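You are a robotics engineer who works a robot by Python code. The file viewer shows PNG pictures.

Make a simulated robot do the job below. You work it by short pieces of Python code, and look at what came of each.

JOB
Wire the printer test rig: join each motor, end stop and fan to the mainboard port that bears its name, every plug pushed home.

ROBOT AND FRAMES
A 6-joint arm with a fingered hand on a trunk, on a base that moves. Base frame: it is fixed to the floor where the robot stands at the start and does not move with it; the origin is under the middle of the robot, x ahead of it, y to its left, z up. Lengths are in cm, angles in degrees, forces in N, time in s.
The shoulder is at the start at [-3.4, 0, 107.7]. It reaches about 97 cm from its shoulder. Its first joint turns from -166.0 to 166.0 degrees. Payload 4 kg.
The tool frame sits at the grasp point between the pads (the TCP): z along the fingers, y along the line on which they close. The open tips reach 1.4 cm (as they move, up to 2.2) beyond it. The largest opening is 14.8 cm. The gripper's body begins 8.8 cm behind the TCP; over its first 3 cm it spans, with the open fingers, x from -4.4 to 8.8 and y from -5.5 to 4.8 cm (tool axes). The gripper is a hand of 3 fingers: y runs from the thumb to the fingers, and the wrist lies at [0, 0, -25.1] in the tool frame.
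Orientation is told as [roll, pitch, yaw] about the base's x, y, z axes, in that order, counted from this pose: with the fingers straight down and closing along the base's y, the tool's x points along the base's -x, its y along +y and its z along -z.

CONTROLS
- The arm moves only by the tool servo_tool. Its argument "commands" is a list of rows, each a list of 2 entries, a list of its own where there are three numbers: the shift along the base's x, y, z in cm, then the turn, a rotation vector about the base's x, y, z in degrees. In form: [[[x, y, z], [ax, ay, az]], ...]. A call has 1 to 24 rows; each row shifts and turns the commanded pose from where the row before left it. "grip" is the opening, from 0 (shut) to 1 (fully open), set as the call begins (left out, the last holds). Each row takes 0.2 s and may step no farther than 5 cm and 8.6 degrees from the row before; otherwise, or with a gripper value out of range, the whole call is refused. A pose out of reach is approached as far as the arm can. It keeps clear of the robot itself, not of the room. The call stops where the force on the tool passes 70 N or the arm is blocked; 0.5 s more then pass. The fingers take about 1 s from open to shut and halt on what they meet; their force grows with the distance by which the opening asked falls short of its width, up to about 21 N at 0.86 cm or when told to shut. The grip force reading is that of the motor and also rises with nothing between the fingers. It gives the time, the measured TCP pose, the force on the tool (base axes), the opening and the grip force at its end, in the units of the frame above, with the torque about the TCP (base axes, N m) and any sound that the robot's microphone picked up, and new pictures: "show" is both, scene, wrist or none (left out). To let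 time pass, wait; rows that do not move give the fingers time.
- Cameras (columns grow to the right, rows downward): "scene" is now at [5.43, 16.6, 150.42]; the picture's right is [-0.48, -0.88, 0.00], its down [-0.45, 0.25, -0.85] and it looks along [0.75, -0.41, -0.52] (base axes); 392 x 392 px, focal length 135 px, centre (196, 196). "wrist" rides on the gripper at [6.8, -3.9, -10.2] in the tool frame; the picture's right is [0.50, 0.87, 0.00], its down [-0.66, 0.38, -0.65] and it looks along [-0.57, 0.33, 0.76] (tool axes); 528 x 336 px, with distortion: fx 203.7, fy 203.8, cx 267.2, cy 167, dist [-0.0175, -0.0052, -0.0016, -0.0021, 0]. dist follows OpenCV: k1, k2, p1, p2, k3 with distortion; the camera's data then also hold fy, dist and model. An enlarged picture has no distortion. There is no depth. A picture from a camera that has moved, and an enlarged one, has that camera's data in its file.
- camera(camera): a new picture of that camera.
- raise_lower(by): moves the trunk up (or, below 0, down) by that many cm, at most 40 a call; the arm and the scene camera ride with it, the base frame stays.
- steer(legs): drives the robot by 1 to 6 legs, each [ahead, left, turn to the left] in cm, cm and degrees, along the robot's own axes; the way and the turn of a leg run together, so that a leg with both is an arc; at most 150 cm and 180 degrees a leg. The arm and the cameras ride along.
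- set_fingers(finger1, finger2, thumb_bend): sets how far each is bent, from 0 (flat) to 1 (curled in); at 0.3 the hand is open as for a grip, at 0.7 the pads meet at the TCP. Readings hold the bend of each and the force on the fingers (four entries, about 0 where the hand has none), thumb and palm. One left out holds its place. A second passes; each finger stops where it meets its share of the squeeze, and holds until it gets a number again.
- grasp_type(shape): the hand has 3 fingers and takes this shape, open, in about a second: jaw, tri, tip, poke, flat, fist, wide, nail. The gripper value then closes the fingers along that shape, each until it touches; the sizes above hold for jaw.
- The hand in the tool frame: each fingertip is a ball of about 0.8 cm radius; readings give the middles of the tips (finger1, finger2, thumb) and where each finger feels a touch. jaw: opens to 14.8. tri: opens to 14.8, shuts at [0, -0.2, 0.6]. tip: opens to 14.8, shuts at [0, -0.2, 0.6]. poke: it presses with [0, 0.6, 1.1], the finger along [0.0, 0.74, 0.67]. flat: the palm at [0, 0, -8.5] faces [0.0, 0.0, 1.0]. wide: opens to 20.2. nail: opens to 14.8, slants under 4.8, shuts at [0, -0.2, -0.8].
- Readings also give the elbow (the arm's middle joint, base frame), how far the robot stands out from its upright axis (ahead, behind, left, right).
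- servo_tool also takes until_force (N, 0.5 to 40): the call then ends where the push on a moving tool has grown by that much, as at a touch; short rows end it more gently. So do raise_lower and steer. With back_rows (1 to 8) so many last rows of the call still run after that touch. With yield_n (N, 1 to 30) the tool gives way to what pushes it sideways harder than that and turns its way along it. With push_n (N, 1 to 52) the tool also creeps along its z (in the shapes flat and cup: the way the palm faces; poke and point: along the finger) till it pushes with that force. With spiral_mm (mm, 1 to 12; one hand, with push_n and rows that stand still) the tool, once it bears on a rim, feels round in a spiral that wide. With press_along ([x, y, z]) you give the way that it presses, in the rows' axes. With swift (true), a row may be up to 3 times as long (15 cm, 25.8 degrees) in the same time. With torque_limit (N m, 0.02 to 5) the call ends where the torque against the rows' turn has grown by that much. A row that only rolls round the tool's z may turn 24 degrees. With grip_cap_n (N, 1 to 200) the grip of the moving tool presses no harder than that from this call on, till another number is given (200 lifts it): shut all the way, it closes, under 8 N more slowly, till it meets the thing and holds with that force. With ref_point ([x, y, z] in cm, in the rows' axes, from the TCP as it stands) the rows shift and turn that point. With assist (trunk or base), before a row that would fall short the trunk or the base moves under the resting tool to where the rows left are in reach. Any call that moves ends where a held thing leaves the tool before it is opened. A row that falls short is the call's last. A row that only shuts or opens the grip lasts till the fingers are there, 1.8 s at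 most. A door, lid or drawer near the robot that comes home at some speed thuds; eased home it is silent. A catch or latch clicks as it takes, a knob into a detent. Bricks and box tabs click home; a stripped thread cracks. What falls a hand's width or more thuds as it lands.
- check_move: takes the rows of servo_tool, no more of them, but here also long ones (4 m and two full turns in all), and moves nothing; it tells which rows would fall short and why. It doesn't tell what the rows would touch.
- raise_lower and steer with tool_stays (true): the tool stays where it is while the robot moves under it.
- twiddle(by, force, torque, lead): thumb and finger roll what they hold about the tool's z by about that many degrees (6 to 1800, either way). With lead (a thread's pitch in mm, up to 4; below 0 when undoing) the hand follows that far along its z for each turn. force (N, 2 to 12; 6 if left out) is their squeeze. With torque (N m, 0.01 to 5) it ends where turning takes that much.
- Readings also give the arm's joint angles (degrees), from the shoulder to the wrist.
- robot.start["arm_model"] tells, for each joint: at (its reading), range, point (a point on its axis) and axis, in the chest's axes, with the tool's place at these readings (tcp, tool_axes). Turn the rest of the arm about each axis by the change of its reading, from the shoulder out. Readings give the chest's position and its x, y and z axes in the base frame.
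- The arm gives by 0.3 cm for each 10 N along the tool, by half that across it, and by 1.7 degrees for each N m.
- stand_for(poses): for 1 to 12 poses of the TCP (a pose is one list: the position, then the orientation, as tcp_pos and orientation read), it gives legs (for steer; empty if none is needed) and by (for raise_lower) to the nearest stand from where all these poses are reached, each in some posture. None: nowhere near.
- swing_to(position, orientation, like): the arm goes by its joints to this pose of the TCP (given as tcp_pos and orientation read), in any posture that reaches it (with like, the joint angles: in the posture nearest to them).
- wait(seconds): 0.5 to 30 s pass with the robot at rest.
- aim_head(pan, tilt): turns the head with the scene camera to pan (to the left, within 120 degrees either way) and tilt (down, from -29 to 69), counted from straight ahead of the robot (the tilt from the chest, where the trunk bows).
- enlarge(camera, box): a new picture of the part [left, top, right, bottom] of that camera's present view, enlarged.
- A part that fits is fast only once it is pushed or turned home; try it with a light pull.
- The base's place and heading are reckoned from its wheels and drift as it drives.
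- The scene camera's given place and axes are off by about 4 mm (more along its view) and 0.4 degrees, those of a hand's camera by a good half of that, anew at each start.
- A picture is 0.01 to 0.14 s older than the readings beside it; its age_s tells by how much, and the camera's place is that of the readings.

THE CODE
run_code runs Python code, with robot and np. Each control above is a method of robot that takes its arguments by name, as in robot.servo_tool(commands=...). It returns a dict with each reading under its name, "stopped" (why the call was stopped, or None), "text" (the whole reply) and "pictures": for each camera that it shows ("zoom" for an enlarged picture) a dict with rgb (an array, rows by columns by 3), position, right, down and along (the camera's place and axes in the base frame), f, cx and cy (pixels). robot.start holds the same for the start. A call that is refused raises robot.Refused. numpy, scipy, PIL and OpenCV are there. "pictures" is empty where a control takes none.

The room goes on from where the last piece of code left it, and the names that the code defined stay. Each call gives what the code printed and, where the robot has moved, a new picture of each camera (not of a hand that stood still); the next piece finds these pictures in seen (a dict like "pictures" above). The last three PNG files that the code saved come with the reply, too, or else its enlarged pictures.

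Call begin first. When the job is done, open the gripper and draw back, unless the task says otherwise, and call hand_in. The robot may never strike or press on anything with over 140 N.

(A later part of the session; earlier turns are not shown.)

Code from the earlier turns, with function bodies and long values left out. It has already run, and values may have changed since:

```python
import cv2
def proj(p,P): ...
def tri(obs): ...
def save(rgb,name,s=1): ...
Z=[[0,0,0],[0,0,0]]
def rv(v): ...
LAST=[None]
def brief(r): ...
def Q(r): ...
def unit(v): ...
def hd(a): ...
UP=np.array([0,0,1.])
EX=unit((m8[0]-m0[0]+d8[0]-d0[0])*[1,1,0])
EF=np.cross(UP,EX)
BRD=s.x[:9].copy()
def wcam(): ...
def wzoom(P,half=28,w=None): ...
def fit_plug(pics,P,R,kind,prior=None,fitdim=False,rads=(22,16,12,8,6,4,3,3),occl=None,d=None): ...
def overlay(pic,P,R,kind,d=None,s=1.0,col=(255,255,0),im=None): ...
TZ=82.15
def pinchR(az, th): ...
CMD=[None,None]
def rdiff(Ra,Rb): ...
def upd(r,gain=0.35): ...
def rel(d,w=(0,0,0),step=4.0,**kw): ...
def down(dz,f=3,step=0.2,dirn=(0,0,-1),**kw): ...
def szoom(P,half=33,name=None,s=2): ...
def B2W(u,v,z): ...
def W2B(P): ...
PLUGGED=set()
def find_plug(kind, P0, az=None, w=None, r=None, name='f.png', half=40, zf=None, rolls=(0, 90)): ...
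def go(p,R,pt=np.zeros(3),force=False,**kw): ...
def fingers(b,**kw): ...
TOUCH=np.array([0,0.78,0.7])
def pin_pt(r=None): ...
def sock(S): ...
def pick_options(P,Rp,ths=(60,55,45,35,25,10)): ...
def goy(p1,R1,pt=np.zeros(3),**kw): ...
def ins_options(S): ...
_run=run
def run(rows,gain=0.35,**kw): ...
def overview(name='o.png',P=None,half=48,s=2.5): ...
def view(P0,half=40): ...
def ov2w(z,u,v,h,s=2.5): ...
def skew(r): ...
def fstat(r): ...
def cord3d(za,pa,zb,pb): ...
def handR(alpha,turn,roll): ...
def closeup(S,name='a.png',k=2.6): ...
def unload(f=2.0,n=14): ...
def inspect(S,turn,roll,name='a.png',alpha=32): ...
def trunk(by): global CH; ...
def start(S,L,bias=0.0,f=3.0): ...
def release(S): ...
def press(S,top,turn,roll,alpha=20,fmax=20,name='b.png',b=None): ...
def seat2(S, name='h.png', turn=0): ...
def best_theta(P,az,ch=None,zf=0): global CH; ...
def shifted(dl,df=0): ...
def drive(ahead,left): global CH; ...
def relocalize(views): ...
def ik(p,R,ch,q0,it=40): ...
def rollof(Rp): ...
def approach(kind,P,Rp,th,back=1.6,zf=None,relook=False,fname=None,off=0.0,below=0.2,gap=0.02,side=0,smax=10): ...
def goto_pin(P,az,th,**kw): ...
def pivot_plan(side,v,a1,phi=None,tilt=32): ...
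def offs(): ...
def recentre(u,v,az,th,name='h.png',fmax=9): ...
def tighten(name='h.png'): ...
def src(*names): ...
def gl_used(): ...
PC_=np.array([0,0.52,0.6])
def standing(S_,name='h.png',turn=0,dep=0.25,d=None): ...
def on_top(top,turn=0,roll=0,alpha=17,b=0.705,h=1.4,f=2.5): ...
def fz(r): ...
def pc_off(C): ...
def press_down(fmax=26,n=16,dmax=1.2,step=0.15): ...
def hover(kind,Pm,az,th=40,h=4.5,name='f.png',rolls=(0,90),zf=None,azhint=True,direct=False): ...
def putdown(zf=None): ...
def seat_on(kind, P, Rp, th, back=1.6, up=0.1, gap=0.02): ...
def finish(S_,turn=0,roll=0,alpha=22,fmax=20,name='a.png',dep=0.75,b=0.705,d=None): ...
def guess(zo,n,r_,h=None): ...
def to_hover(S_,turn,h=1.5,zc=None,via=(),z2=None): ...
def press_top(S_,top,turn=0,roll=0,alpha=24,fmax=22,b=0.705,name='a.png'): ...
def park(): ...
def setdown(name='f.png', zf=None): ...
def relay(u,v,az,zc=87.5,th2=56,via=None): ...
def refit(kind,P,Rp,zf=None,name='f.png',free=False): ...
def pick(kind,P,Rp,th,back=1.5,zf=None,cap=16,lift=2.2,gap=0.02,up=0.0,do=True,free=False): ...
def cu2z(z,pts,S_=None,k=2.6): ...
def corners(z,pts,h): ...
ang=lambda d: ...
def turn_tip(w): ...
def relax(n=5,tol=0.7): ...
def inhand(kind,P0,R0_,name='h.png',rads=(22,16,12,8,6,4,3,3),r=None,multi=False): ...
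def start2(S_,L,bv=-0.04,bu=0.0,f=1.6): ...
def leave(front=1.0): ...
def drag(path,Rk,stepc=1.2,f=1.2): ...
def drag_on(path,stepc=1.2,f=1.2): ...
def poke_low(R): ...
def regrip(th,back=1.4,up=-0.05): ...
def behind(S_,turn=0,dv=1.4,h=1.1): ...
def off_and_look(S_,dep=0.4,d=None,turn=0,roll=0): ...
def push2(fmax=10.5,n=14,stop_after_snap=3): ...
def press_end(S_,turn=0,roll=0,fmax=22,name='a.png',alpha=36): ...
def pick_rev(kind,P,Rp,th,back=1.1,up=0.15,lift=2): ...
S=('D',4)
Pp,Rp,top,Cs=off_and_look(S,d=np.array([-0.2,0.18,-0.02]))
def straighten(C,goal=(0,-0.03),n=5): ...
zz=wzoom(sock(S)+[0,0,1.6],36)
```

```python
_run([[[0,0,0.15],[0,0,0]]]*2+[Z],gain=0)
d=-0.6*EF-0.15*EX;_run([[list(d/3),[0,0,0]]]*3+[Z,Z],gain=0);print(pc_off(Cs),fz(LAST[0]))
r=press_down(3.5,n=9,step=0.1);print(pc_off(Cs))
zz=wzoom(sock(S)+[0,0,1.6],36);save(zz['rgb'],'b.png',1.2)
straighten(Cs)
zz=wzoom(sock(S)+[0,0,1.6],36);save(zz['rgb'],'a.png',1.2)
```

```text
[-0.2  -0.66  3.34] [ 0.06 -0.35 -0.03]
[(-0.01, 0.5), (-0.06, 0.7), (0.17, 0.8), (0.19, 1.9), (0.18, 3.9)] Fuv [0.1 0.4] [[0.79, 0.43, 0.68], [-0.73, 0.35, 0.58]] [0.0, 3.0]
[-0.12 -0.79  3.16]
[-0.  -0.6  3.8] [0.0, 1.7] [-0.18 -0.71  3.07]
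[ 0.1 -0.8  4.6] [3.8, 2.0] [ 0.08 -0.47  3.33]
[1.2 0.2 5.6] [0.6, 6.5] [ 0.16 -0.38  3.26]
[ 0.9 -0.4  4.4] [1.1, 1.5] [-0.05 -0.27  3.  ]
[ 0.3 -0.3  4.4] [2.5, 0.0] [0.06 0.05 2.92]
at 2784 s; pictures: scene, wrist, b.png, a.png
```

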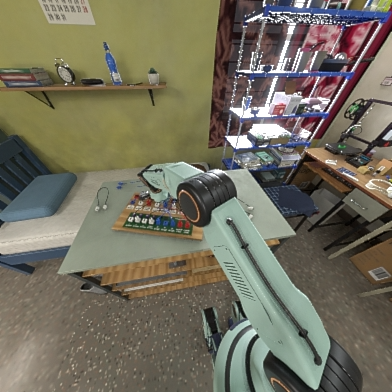

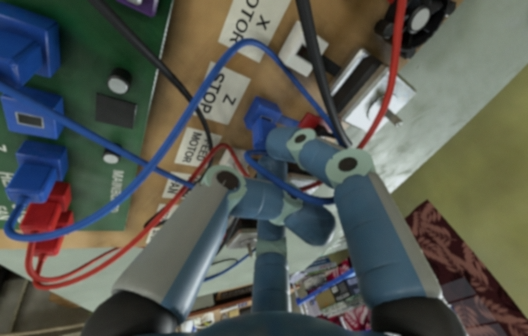

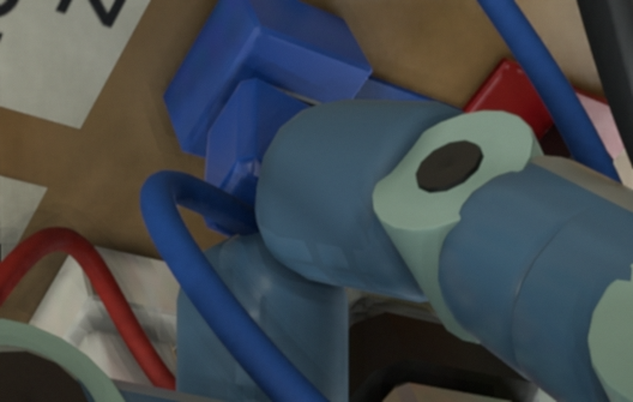

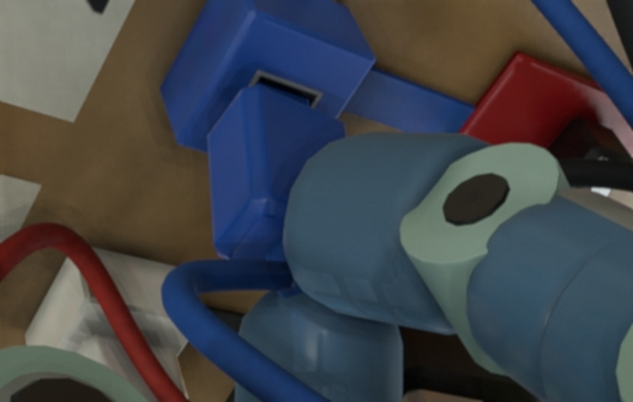

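```python
unload(1.0,n=6);fingers(0.66);fingers(0.62);CMD[0]=None;upd(LAST[0])
rel([0,0,1.0],step=0.3)
Rt=handR(24,0,0);go(sock(S)+[0,0,4.9]-0.9*EF-Rt@PC_,Rt,PC_,astep=3,step=0.5,force=True,until_force=3)
Pp,Rp,top,Cs=standing(S,dep=0.25,d=np.array([-0.2,0.18,-0.01]))
```

```text
depth 0.17 rot [-15.7  11.   -0.7] top uvz [0.55 0.79 2.68] [(6.0, 9, 73)]
at 2794 s; pictures: scene, wrist, h.png
```

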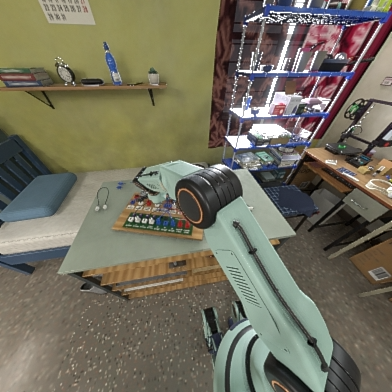

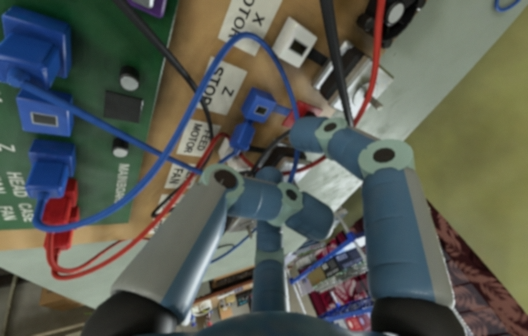

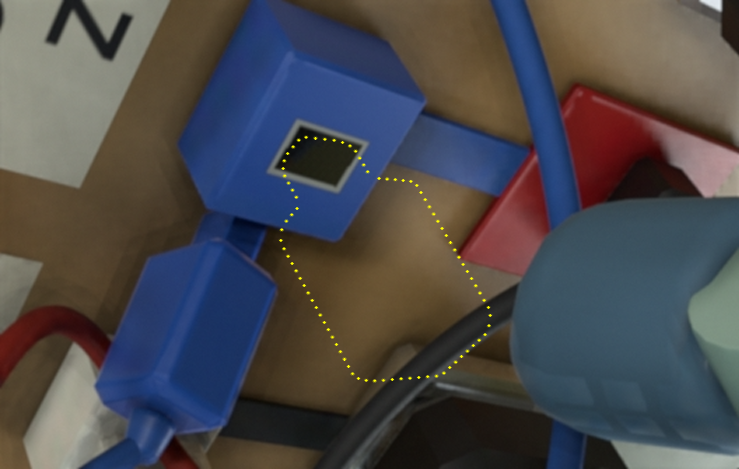

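```python
PLUGGED.discard(S)
fingers(0.58)
r=rel([0,0,4],step=0.8,until_force=2.5);brief(r)
T=B2W(2.5,12,85.5);va=view(T,60);save(va[0]['rgb'],'a.png',1.6)
```

```text
tcp [76.93, -13.2, 94.64] o [24.0, 0.3, -117.7] F [0.4, -1.2, -0.4] w 3.81 gf 0.1 J [-31.4, 37.2, 0.0, 70.1, -29.6, 51.1, 64.3] stop None
at 2798 s; pictures: scene, wrist, a.png
```

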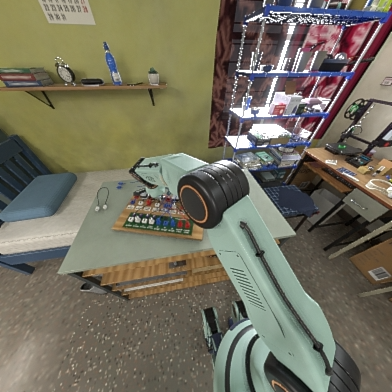

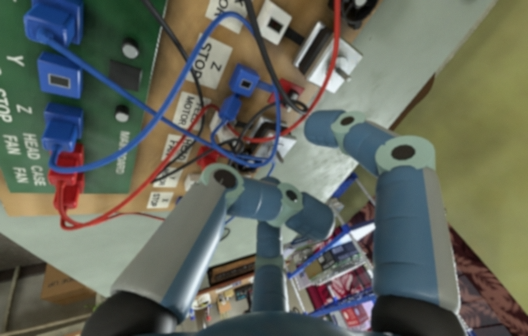

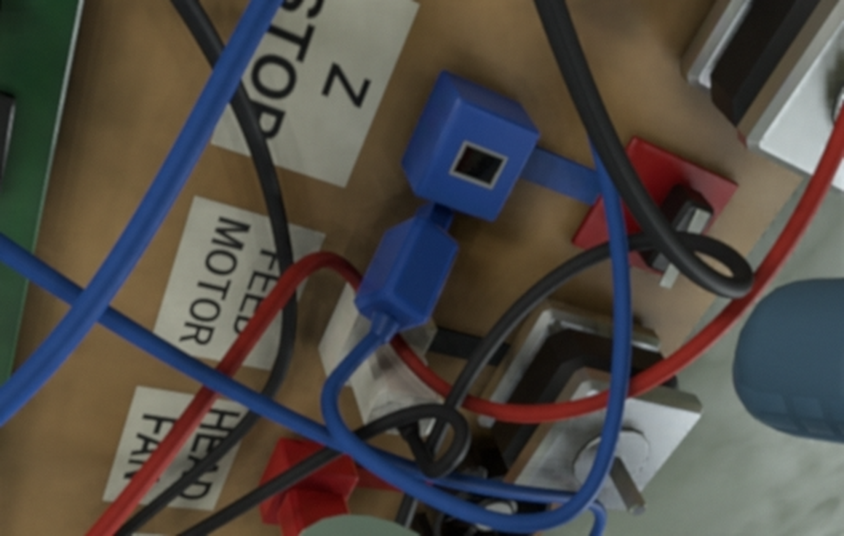

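```python
Rt=handR(35,0,0);T=B2W(2.6,12.2,85.6)
r=go(B2W(3.5,10.5,96.5)-Rt@PC_,Rt,PC_,step=1.2,until_force=3);vb=view(T,60);save(vb[0]['rgb'],'b.png',1.6);print(W2B(vb[0]['position']),W2B(va[0]['position']))
```

```text
[ -3.23   0.68 102.69] [ -6.6    2.97 102.22]
at 2801 s; pictures: scene, wrist, b.png
```

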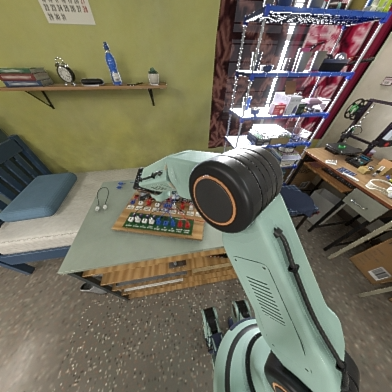

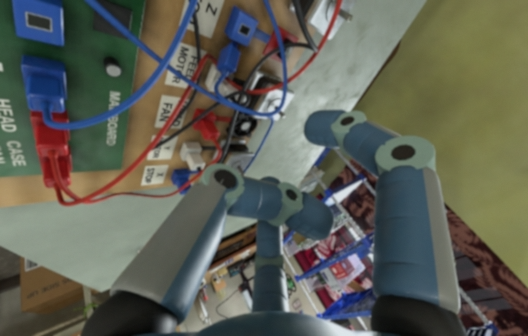

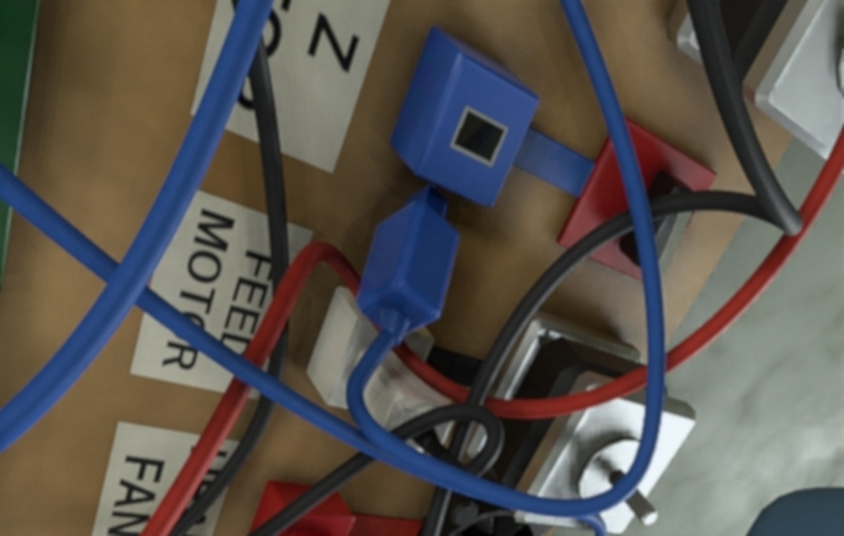

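```python
Xt=tri([(va[0],437/1.6,207/1.6),(vb[0],434/1.6,192/1.6)]);Xr_=tri([(va[0],388/1.6,316/1.6),(vb[0],396/1.6,313/1.6)]);print(W2B(Xt[0]),W2B(Xr_[0]),np.linalg.norm(Xt[0]-Xr_[0]))
a_=unit(Xt[0]-Xr_[0]);Rs0=[]
for ro in range(0,180,30):
    y_=unit(np.cross(UP,a_));Rs0.append(np.column_stack([a_,y_,np.cross(a_,y_)])@rv([ro,0,0]))
mid=Xr_[0]+1.1*a_
res=[]
for Ri in Rs0:
    P_=mid+1.1*Ri[:,0];ocs={id(va[0]):va[1],id(vb[0]):vb[1]}
    f=fit_plug([va[0],vb[0]],P_,Ri,'b',prior=lambda Pn,Rn:np.r_[(Pn-P_)/0.6,rdiff(Rn,Ri)/30],rads=(20,14,10,6,4,3),occl=lambda pic,X:ocs[id(pic)](pic,X));res.append(f)
res.sort(key=lambda f:-sum(q[0] for q in f[3]))
def uvz(x): return np.round([x@EX,x@EF,x[2]],2)
for f in res[:3]:print(W2B(f[0]-1.1*f[1][:,0]),'nose',uvz(f[1][:,0]),'narrow',uvz(f[1][:,1]),'tall',uvz(f[1][:,2]),f[3])
Pp,Rp=res[0][:2]
save(np.hstack([overlay(z_[0],Pp,Rp,'b',s=1.0)[60:280,160:360] for z_ in (va,vb)]),'a.png',2.4)
```

```text
[ 1.04 11.66 85.56] [ 3.   10.98 86.97] 2.513592247366409
[ 2.2  11.12 86.64] nose [-0.46  0.4  -0.79] narrow [0.26 0.91 0.31] tall [ 0.85 -0.06 -0.53] [(16.0, 31, 32), (25.0, 32, 33)]
[ 2.21 11.12 86.63] nose [-0.47  0.4  -0.79] narrow [-0.26 -0.91 -0.31] tall [-0.84  0.06  0.53] [(15.0, 31, 32), (25.0, 32, 33)]
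[ 2.41 11.38 86.2 ] nose [-0.99  0.01 -0.1 ] narrow [-0.07  0.66  0.75] tall [ 0.07  0.75 -0.66] [(20.0, 30, 36), (15.0, 29, 39)]
at 2801 s; pictures: a.png
```

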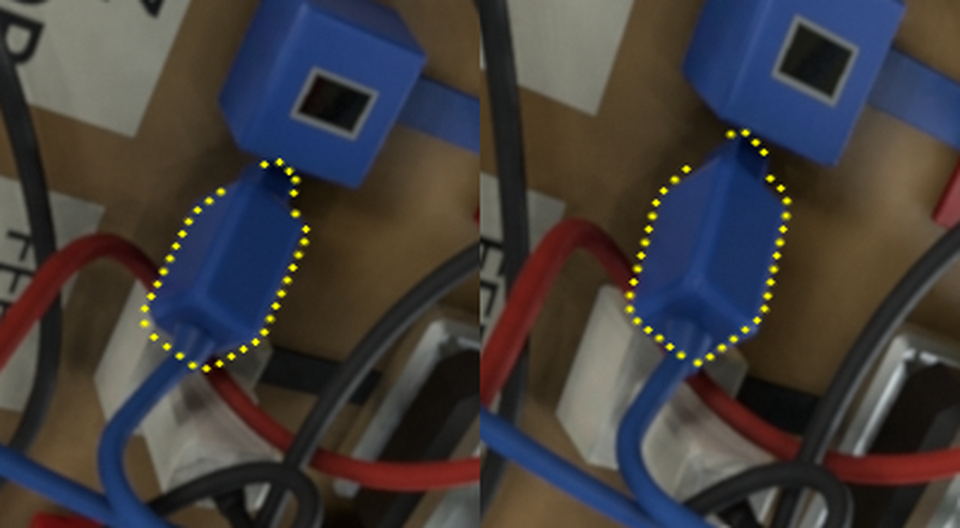

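```python
Rn=pinchR(BRD[2]+90,5);T=B2W(2.3,11.3,86.3)
go(CMD[0]+[0,0,4],CMD[1],step=1.5,until_force=3)
goy(T+[0,0,12]-Rn@TOUCH,Rn,TOUCH,step=2,astep=5)
r=go(T+[0,0,8.5]+1.5*EX+1.0*EF-Rn@TOUCH,Rn,TOUCH,step=1.2,until_force=3);brief(r)
vc=view(T,60);save(vc[0]['rgb'],'a.png',1.6);print(W2B(vc[0]['position']))
```

```text
tcp [76.76, -16.44, 95.57] o [-5.3, 0.2, 152.5] F [0.2, 0.1, -0.7] w 3.83 gf 0.0 J [-20.8, 45.1, 0.0, 48.4, 0.5, 73.8, 127.7] stop None
[ -0.17  18.96 106.24]
at 2814 s; pictures: scene, wrist, a.png
```

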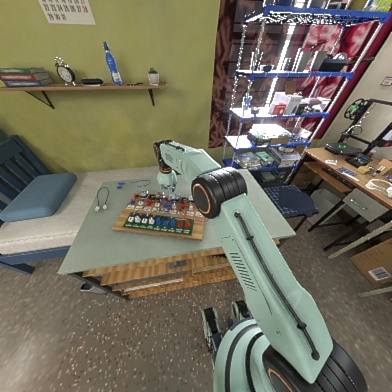

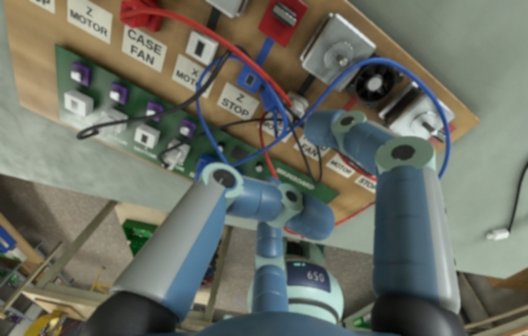

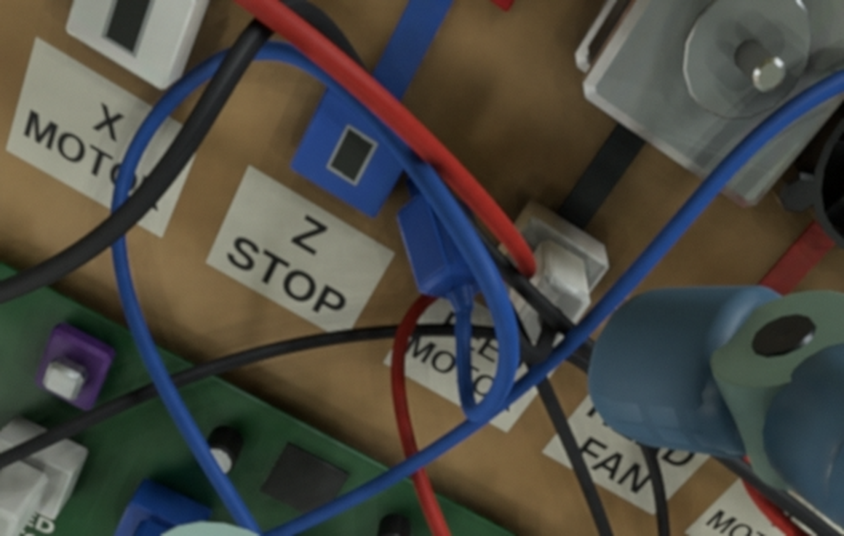

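```python
Xr_=tri([(va[0],385/1.6,322/1.6),(vb[0],394/1.6,320/1.6),(vc[0],459/1.6,295/1.6)]);Xt=tri([(va[0],437/1.6,207/1.6),(vb[0],434/1.6,192/1.6),(vc[0],412/1.6,186/1.6)]);print(W2B(Xt[0]),W2B(Xr_[0]),np.linalg.norm(Xt[0]-Xr_[0]))
a_=unit(Xt[0]-Xr_[0]);mid=Xr_[0]+1.35*a_;res=[];Vs=[va,vb,vc];ocs={id(v_[0]):v_[1] for v_ in Vs}
for ro in range(0,180,20):
    y_=unit(np.cross(UP,a_));Ri=np.column_stack([a_,y_,np.cross(a_,y_)])@rv([ro,0,0]);P_=mid+1.1*a_
    res.append(fit_plug([v_[0] for v_ in Vs],P_,Ri,'b',prior=lambda Pn,Rn:np.r_[(Pn-P_)/0.3,rdiff(Rn,Ri)/20],rads=(14,10,6,4,3),occl=lambda pic,X:ocs[id(pic)](pic,X)))
res.sort(key=lambda f:-sum(q[0] for q in f[3]))
for f in res[:4]:print(W2B(f[0]-1.1*f[1][:,0]),'nose',uvz(f[1][:,0]),'narrow',uvz(f[1][:,1]),'tall',uvz(f[1][:,2]),f[3])
Pp,Rp=res[0][:2]
save(np.hstack([overlay(z_[0],Pp,Rp,'b',s=1.0)[70:250,190:340] for z_ in Vs]),'a.png',2.4)
```

```text
[ 1.37 12.23 84.59] [ 3.39 11.28 86.49] 2.9304738318183574
[ 2.62 11.77 85.68] nose [-0.58  0.35 -0.74] narrow [-0.33 -0.93 -0.18] tall [-0.75  0.14  0.65] [(4.0, 29, 32), (31.0, 36, 37), (17.0, 27, 32)]
[ 2.64 11.75 85.61] nose [-0.59  0.36 -0.72] narrow [0.23 0.93 0.27] tall [ 0.77 -0.01 -0.63] [(12.0, 30, 33), (17.0, 33, 34), (19.0, 26, 34)]
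[ 2.64 11.76 85.62] nose [-0.59  0.36 -0.73] narrow [0.26 0.93 0.25] tall [ 0.77 -0.04 -0.64] [(13.0, 31, 32), (18.0, 34, 35), (17.0, 27, 34)]
[ 2.64 11.7  85.84] nose [-0.62  0.38 -0.69] narrow [-0.76 -0.5   0.41] tall [-0.19  0.77  0.6 ] [(7.0, 24, 34), (24.0, 34, 38), (13.0, 25, 32)]
at 2814 s; pictures: a.png
```

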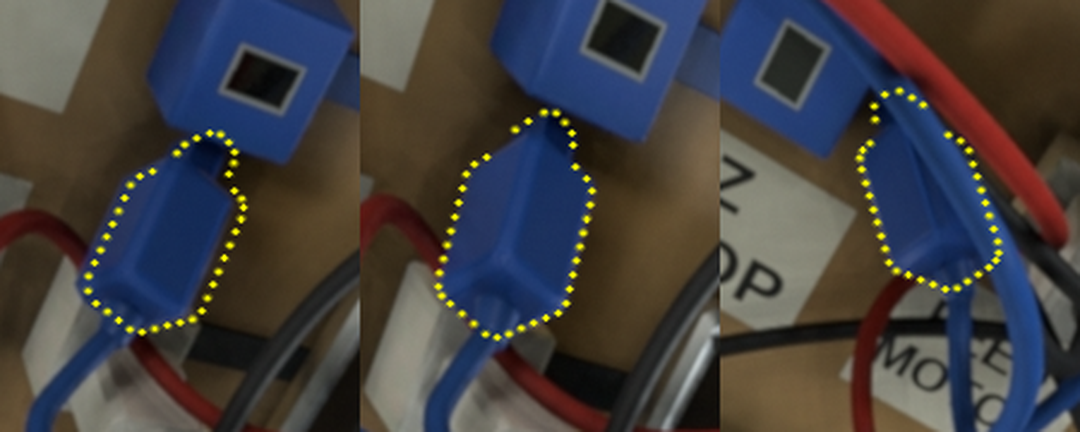

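```python
print('own');Xo=cord3d(vb[0],np.array([(394,320),(365,365),(355,400),(375,435),(430,468),(500,497),(570,508),(625,485),(652,420),(655,330),(640,220),(610,100),(572,5)])/1.6,
 vc[0],np.array([(459,295),(464,350),(466,400),(478,418),(500,395),(510,340),(495,280),(460,220),(410,160),(340,85),(280,52),(220,65),(160,115),(125,180)])/1.6)
print('x stop');Xx=cord3d(vb[0],np.array([(0,182),(130,290),(250,375),(360,440),(420,468)])/1.6,vc[0],np.array([(270,535),(400,472),(510,395),(590,325),(690,205),(760,135),(843,85)])/1.6)
print('red');Xx=cord3d(vb[0],np.array([(430,382),(520,408),(620,390),(720,320),(800,225),(843,150)])/1.6,vc[0],np.array([(245,0),(330,62),(420,140),(490,210),(528,268)])/1.6)
save(vb[0]['rgb'],'a.png',0.4)
```

```text
own
[ 3.36 11.33 86.54] miss 0.01
[ 4.03 10.55 87.39] miss 0.00
[ 5.   10.87 87.04] miss 0.00
[ 4.55 10.22 89.06] miss 0.00
[ 4.63 11.18 89.76] miss 0.00
[ 4.2  11.92 91.07] miss 0.00
[ 3.3  12.22 92.48] miss 0.00
[ 2.92 13.8  91.98] miss 0.00
[ 1.84 14.28 91.28] miss 0.01
[ 0.61 14.35 90.08] miss 0.02
[-0.66 14.23 88.4 ] miss 0.01
[-1.92 13.77 86.62] miss 0.01
[-2.76 13.1  85.31] miss 0.00
x stop
[ 2.39  3.97 88.3 ] miss 0.01
[17.23 16.5  58.07] miss 0.00
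[ 8.28 11.78 80.71] miss 0.01
[ 5.96 11.42 86.92] miss 0.00
[ 5.57 12.13 88.29] miss 0.00
red
[ 4.37 12.7  86.61] miss 0.10
[ 3.51 13.52 88.66] miss 0.00
[ 1.97 14.41 90.04] miss 0.02
[-0.2  15.   90.78] miss 0.02
[-2.2  15.24 90.97] miss 0.01
[-3.03 15.24 90.78] miss 0.87
at 2814 s; pictures: a.png
```

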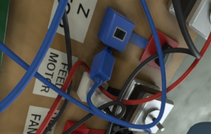

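```python
Pc=B2W(3.25,12.8,92.25)
Rn=pinchR(178,3)
goy(Pc+[0,0,6]-Rn@TOUCH,Rn,TOUCH,step=1.5,astep=5);fingers(0.62)
go(Pc+[0,0,2.2]-Rn@TOUCH,Rn,TOUCH,step=1,force=True)
vd=view(Pc,70);im=vd[0]['rgb'].copy()
for X in Xo[2:11]:cv2.circle(im,tuple(int(t) for t in proj(vd[0],X)),3,(255,255,0),-1)
cv2.circle(im,tuple(int(t) for t in proj(vd[0],Pc)),5,(0,255,0),1);save(im,'a.png',1.6)
```

```text
at 2821 s; pictures: scene, wrist, a.png
```

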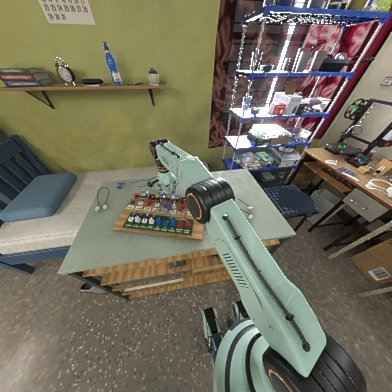

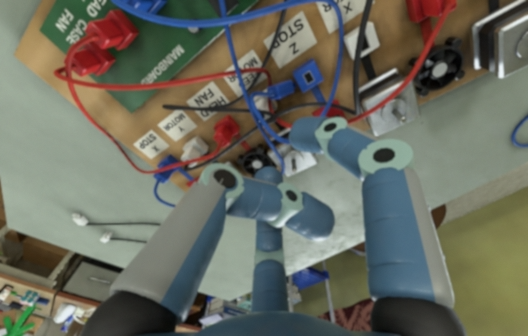

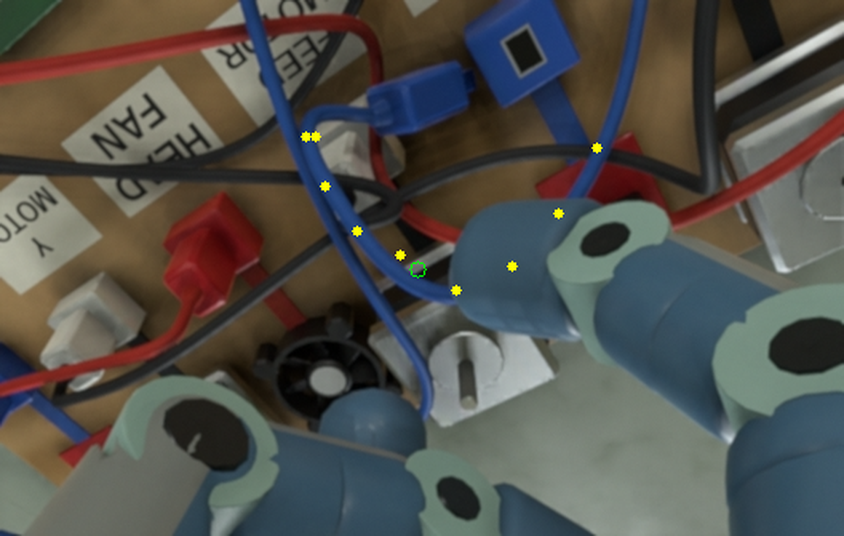

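```python
Xa=cord3d(vd[0],np.array([(350,228),(375,253),(400,274),(428,290),(450,295)])/1.6,vc[0],np.array([(478,418),(492,408),(500,395),(510,340),(495,280),(460,220),(410,160)])/1.6)
Pc=Xa[np.argmax(Xa[:,2])];print(W2B(Pc))
go(Pc+[0,0,1.8]-Rn@TOUCH,Rn,TOUCH,step=0.6,force=True);fingers(0.645)
r=down(1.8+0.1,2.2,0.15);print('touch',CMD[0]+CMD[1]@TOUCH-Pc,bool(r['stopped']))
save(wzoom(Pc,60)['rgb'],'b.png',1.2)
run([Z],gain=0,grip_cap_n=10);fingers(0.68);r=fingers(0.8);fstat(r)
r=rel([0,0,2.5],step=0.5,until_force=2.5);brief(r)
save(wzoom(B2W(3,12,90),80)['rgb'],'a.png',1.5)
```

```text
[ 4.18 11.66 91.38] miss 0.00
[ 3.98 12.3  91.65] miss 0.00
[ 3.72 12.84 91.95] miss 0.00
[ 3.38 13.39 92.11] miss 0.00
[ 3.05 13.71 92.15] miss 0.01
[ 3.05 13.71 92.15]
touch [-0.03  0.01 -0.1 ] False
2828.7 skew (0.01, -0.08) [[0.84, 0.23, 0.33], [-0.81, 0.22, 0.41]] [0.1, 0.0] [0.71, 0.71]
tcp [77.39, -17.08, 95.42] o [-3.0, 0.1, -92.0] F [-0.1, 0.1, 0.3] w 3.96 gf 0.1 J [-21.4, 56.9, 0.0, 25.1, -2.9, 91.5, 13.3] stop None
at 2830 s; pictures: scene, wrist, b.png, a.png
```

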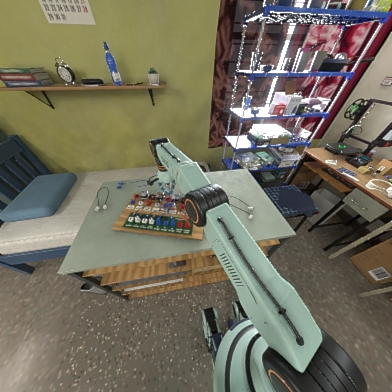

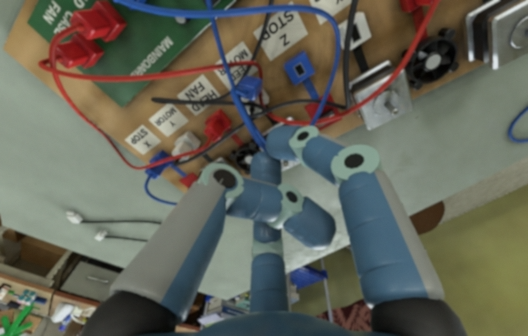

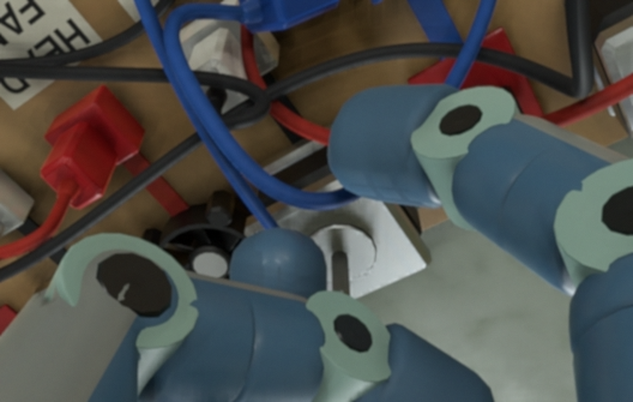

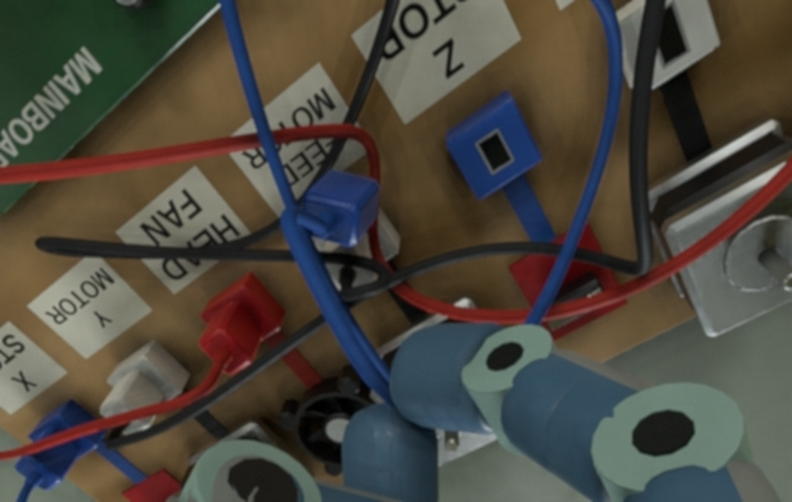

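```python
r=rel([0,0,5]-2*EF,step=0.8,until_force=2.5);brief(r)
r=rel([0,0,4]-3*EF+2*EX,step=0.8,until_force=2.5);brief(r);print(W2B(CMD[0]))
save(wzoom(CMD[0]+[0,0,-7],110)['rgb'],'a.png',1.5)
z2=szoom(CMD[0]+[0,0,-8],32,'b.png',s=2)
```

```text
tcp [75.39, -16.29, 100.12] o [-3.0, 0.0, -92.0] F [0.7, 0.5, -0.5] w 3.9 gf 0.1 J [-22.7, 50.2, 0.0, 30.7, -3.1, 92.7, 14.6] stop None
tcp [71.81, -16.71, 104.2] o [-3.0, 0.1, -92.0] F [0.6, 0.4, 0.7] w 3.83 gf 0.1 J [-23.4, 38.9, 0.0, 46.1, -3.1, 88.7, 15.4] stop None
[  5.41   8.05 104.24]
at 2836 s; pictures: scene, wrist, a.png, b.png
```

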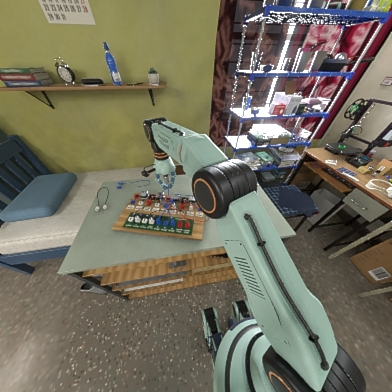

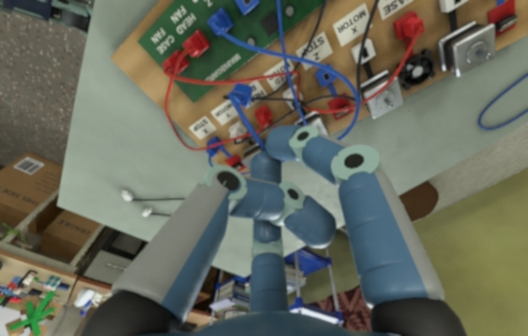

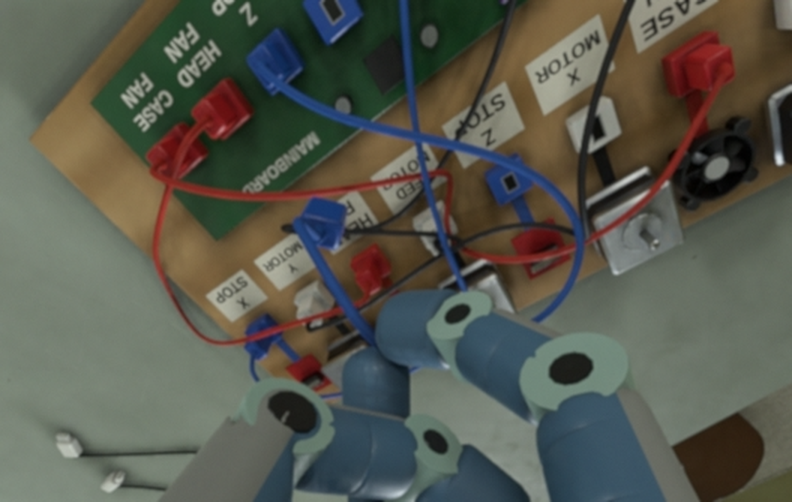

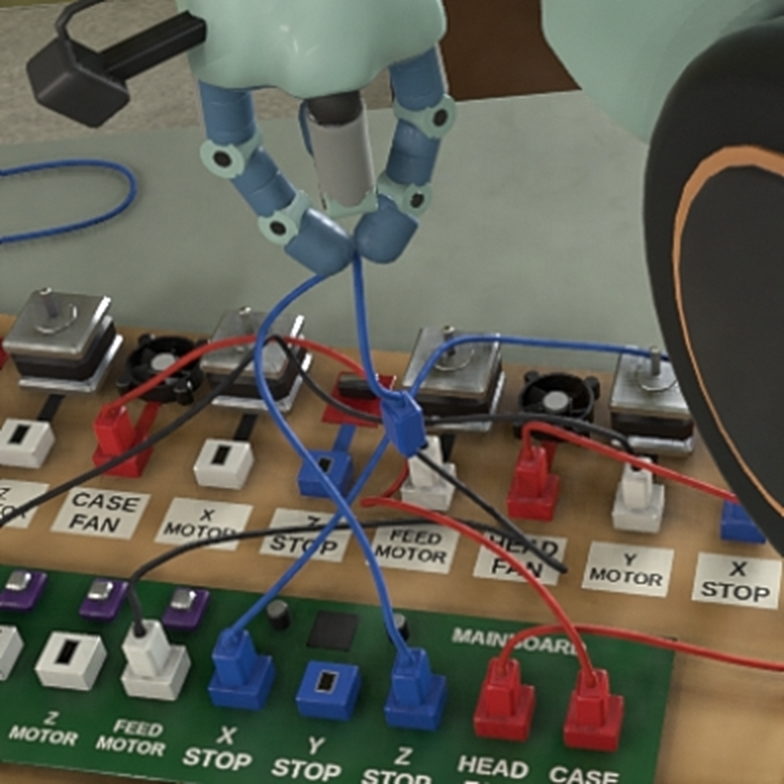

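```python
Rn=pinchR(-135,3)
goy(B2W(20,5,105)-Rn@TOUCH,Rn,TOUCH,step=1.2,astep=4)
goy(B2W(32,3,101)-Rn@TOUCH,Rn,TOUCH,step=1.2,astep=4)
r=go(B2W(32,3,92)-Rn@TOUCH,Rn,TOUCH,step=1.0,until_force=2.5)
z2=szoom(CMD[0]+[0,0,-6],30,'a.png',s=2)
```

```text
at 2848 s; pictures: scene, wrist, a.png
```

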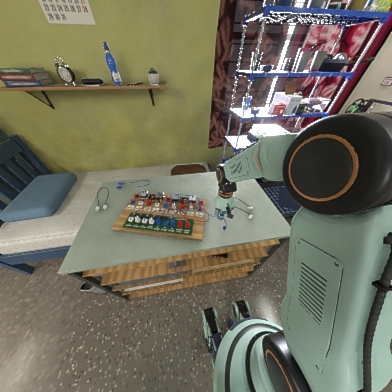

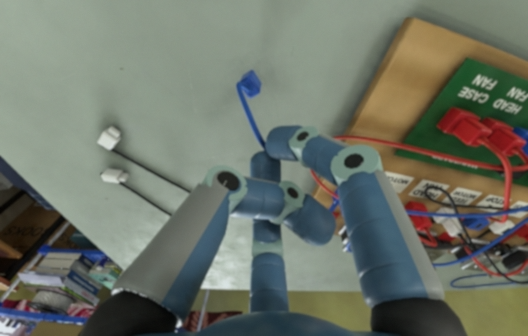

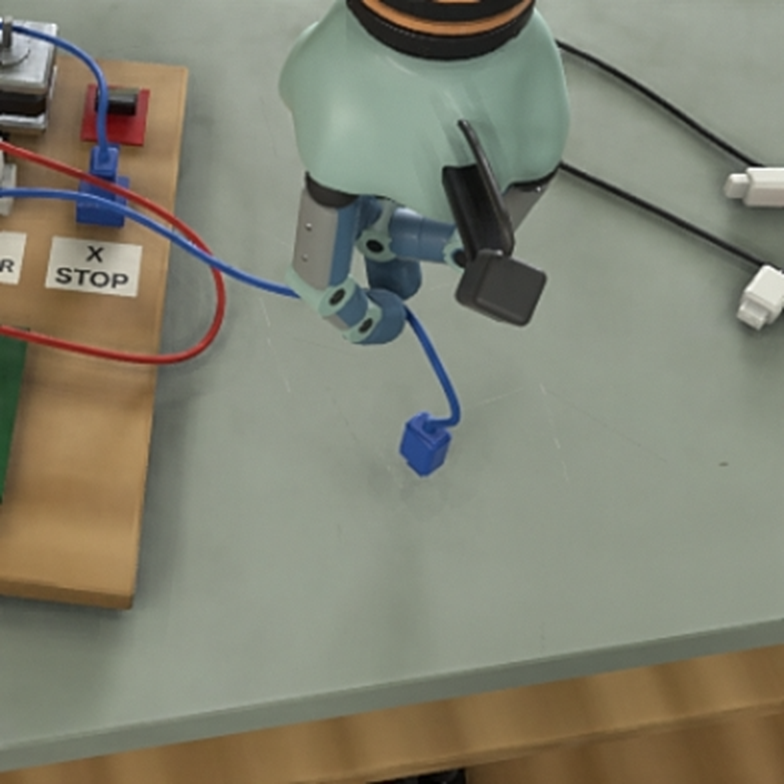

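```python
go(B2W(35.5,4,91.5)-Rn@TOUCH,Rn,TOUCH,step=0.8,until_force=2.5)
go(B2W(35,4,89)-Rn@TOUCH,Rn,TOUCH,step=0.5,until_force=2.5)
go(B2W(31,4.5,86.5)-Rn@TOUCH,Rn,TOUCH,step=0.5,until_force=2.5)
r=go(B2W(29.5,4.5,84.6)-Rn@TOUCH,Rn,TOUCH,step=0.5,until_force=2.5,force=True);brief(r)
z2=szoom(CMD[0]+[0,0,-2],26,'b.png',s=1.6)
fingers(0.66);fingers(0.6);r=rel([0,0,9],step=1.2,until_force=2.5)
goy([44,-60,106],pinchR(150,0),step=3.5)
zo=overview('a.png',B2W(24,8,TZ),60)
```

```text
tcp [56.98, -36.83, 85.34] o [-2.9, -0.2, -45.0] F [0.3, 0.3, 0.1] w 3.91 gf 0.1 J [-3.1, 23.9, 0.0, 107.0, -4.6, 40.7, -48.5] stop None
  [ heard: thud ]
at 2865 s; pictures: scene, wrist, b.png, a.png
```

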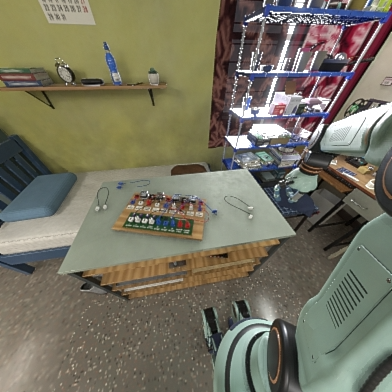

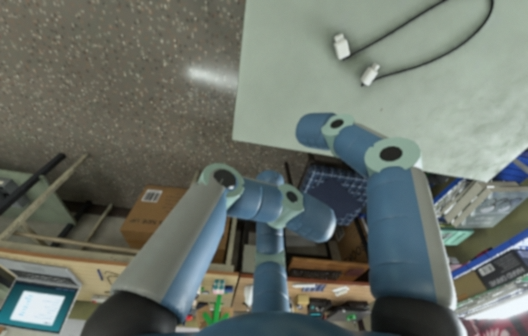

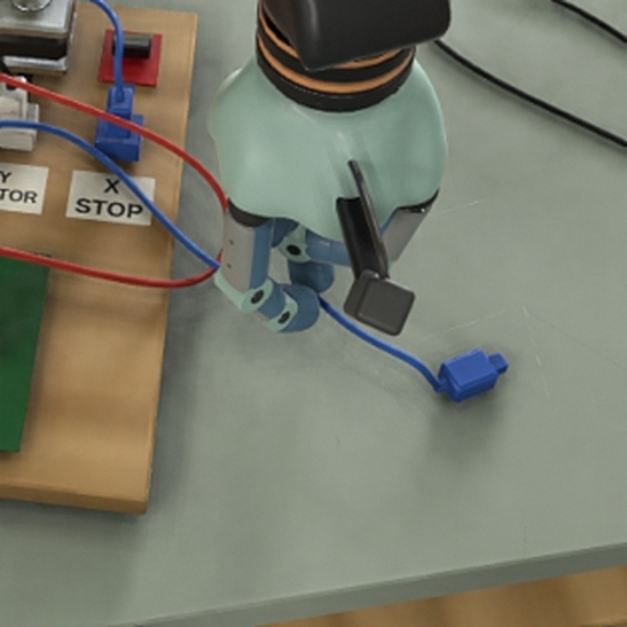

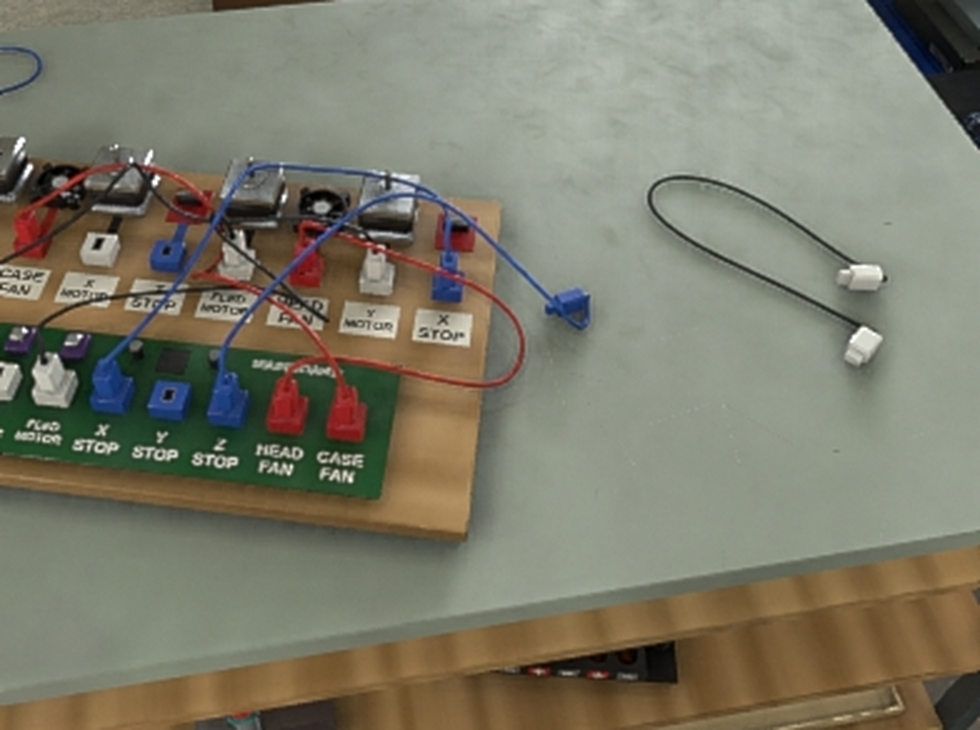

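```python
Pm=ov2w(zo,568,303,TZ+1.0);print(Pm,W2B(Pm))
Vs=[]
for a_ in (170,100):
    Rn=pinchR(a_,5);goy(Pm+[0,0,7]-2.3*hd(a_)+2*Rn[:,0]-Rn@TOUCH,Rn,TOUCH,step=2.5);Vs.append(view(Pm,45))
save(np.hstack([v_[0]['rgb'] for v_ in Vs]),'a.png',1.1)
```

```text
[ 65.51 -39.88  83.15] [28.93 13.28 83.15]
at 2874 s; pictures: scene, wrist, a.png
```

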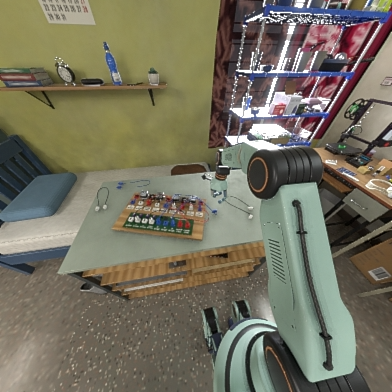

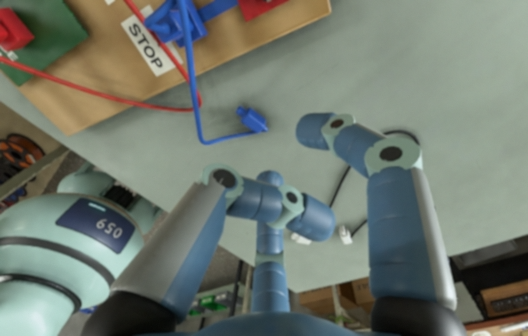

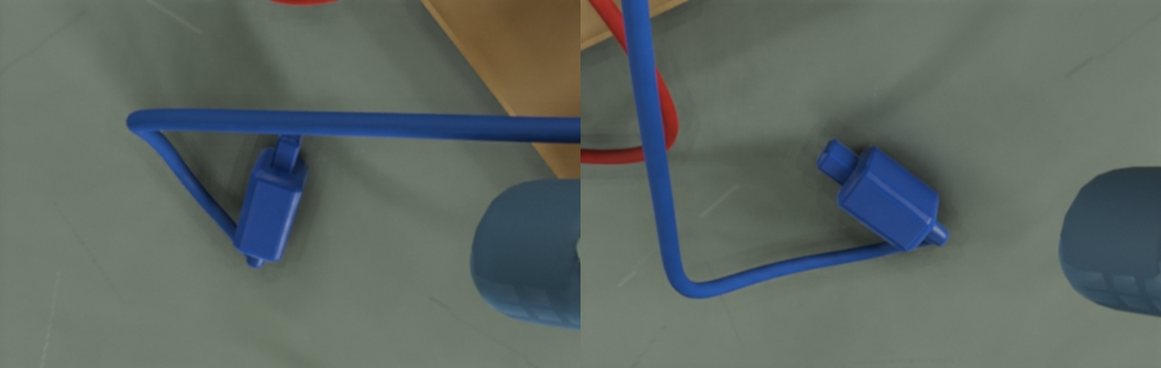

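```python
Pp,Rp=find_plug('b',Pm+[0,-0.8,0],None)
Rn=pick_rev('b',Pp,Rp,0,back=1.2,up=0.2)
print(LAST[0]['joint angles'])
```

```text
plug mid [ 65.44 -40.5   83.08] az 92.5 pitch -0.9 roll -0.9 [(45.0, 51, 51)]
refit [29.52 13.41 83.07] az 92.3 (34.0, 40, 74)
b 0.671 [[1.2, 0.25, 0.51], [-1.17, 0.24, 0.48]] [5.8, 5.8]
[1.5, 33.0, 0.0, 86.8, 0.2, 50.0, -104.2]
at 2894 s; pictures: scene, wrist, f.png
```

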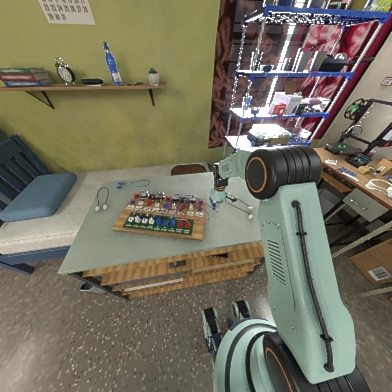

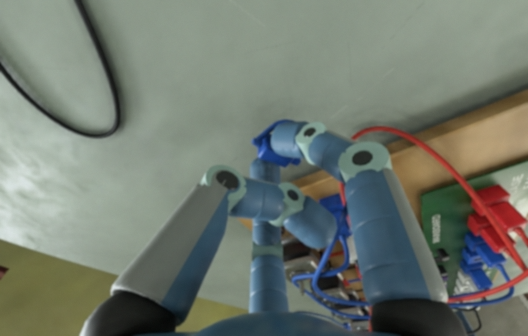

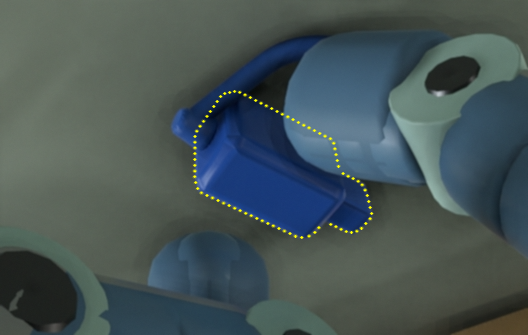

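```python
pin=pin_pt()
for ang_,(u,v,zz_) in ((-70,(32,13,87)),(-145,(36,10,87)),(-215,(38,6.5,86))):
    R_=rv([0,0,ang_])@Rn;goy(B2W(u,v,zz_)-R_@pin,R_,pin,step=1.2,astep=4)
print(fz(LAST[0]),Q(LAST[0]))
save(wcam()['rgb'],'b.png')
c,a2=setdown();print(c,a2)
r=rel([0,0,3],step=0.8);save(wcam()['rgb'],'a.png',1.4)
```

```text
[-1.1  0.2 -0.2] [  7.9  22.3 107.4   2.   40.3 103.4]
[ 55.34 -44.84  83.23] -122.73117400331058
at 2923 s; pictures: scene, wrist, b.png, a.png
```

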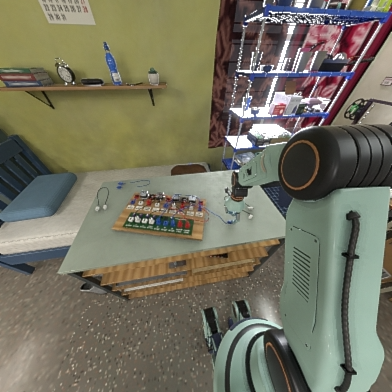

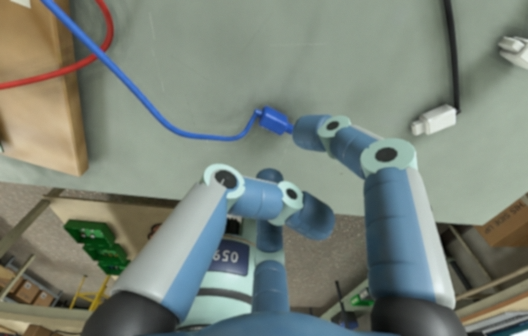

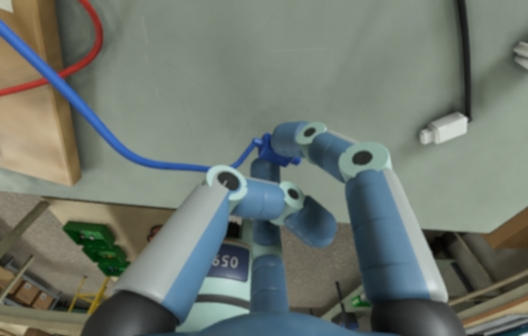

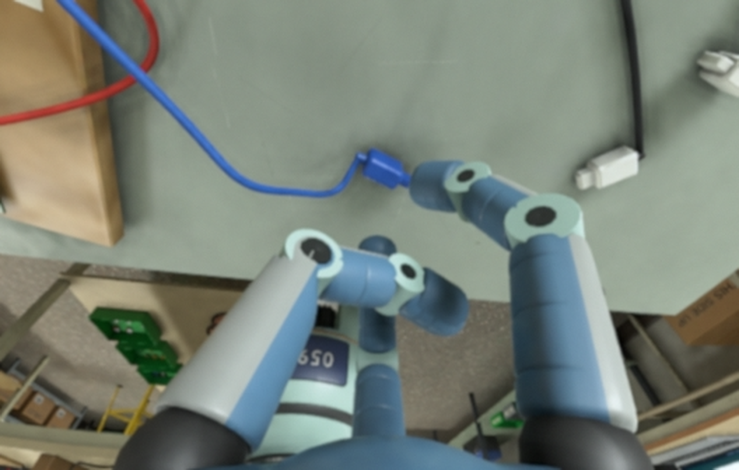

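```python
rel([0,0,4],step=1.5)
Pp,Rp=hover('b',np.r_[c[:2],TZ+0.8],a2,th=35,h=4.0)
pick_options(Pp,Rp,ths=(58,54))
Pp,Rp=pick('b',Pp,Rp,55,back=1.5,up=0.03,lift=2)
tighten();ins_options(S)
```

```text
plug mid [ 55.39 -44.82  83.07] az -119.3 pitch -2.7 roll -1.9 [(53.0, 54, 56)]
58 (array([-14.,  47.,  87., -48.,  82., -28.]), 33) (2.43, 0.47)
54 (array([-13.,  45.,  89., -46.,  79., -29.]), 36) (3.14, 0.62)
touch in plug [-1.52  0.02  0.08] z 83.17 [[1.78, 0.99, 0.67], [-1.77, 1.04, 0.6]]
refit [38.23  7.03 83.15] az -129.0 (13.0, 25, 73)
Traceback (most recent call last):
  File "code316", line 4, in <module>
    Pp,Rp=pick('b',Pp,Rp,55,back=1.5,up=0.03,lift=2)
          ~~~~^^^^^^^^^^^^^^^^^^^^^^^^^^^^^^^^^^^^^^
  File "code213", line 17, in pick
    if not good or np.linalg.norm(P2-P)>0.7: raise RuntimeError('fit poor or moved')
                                             ^^^^^^^^^^^^^^^^^^^^^^^^^^^^^^^^^^^^^^^
RuntimeError: fit poor or moved
at 2942 s; pictures: scene, wrist, f.png
```

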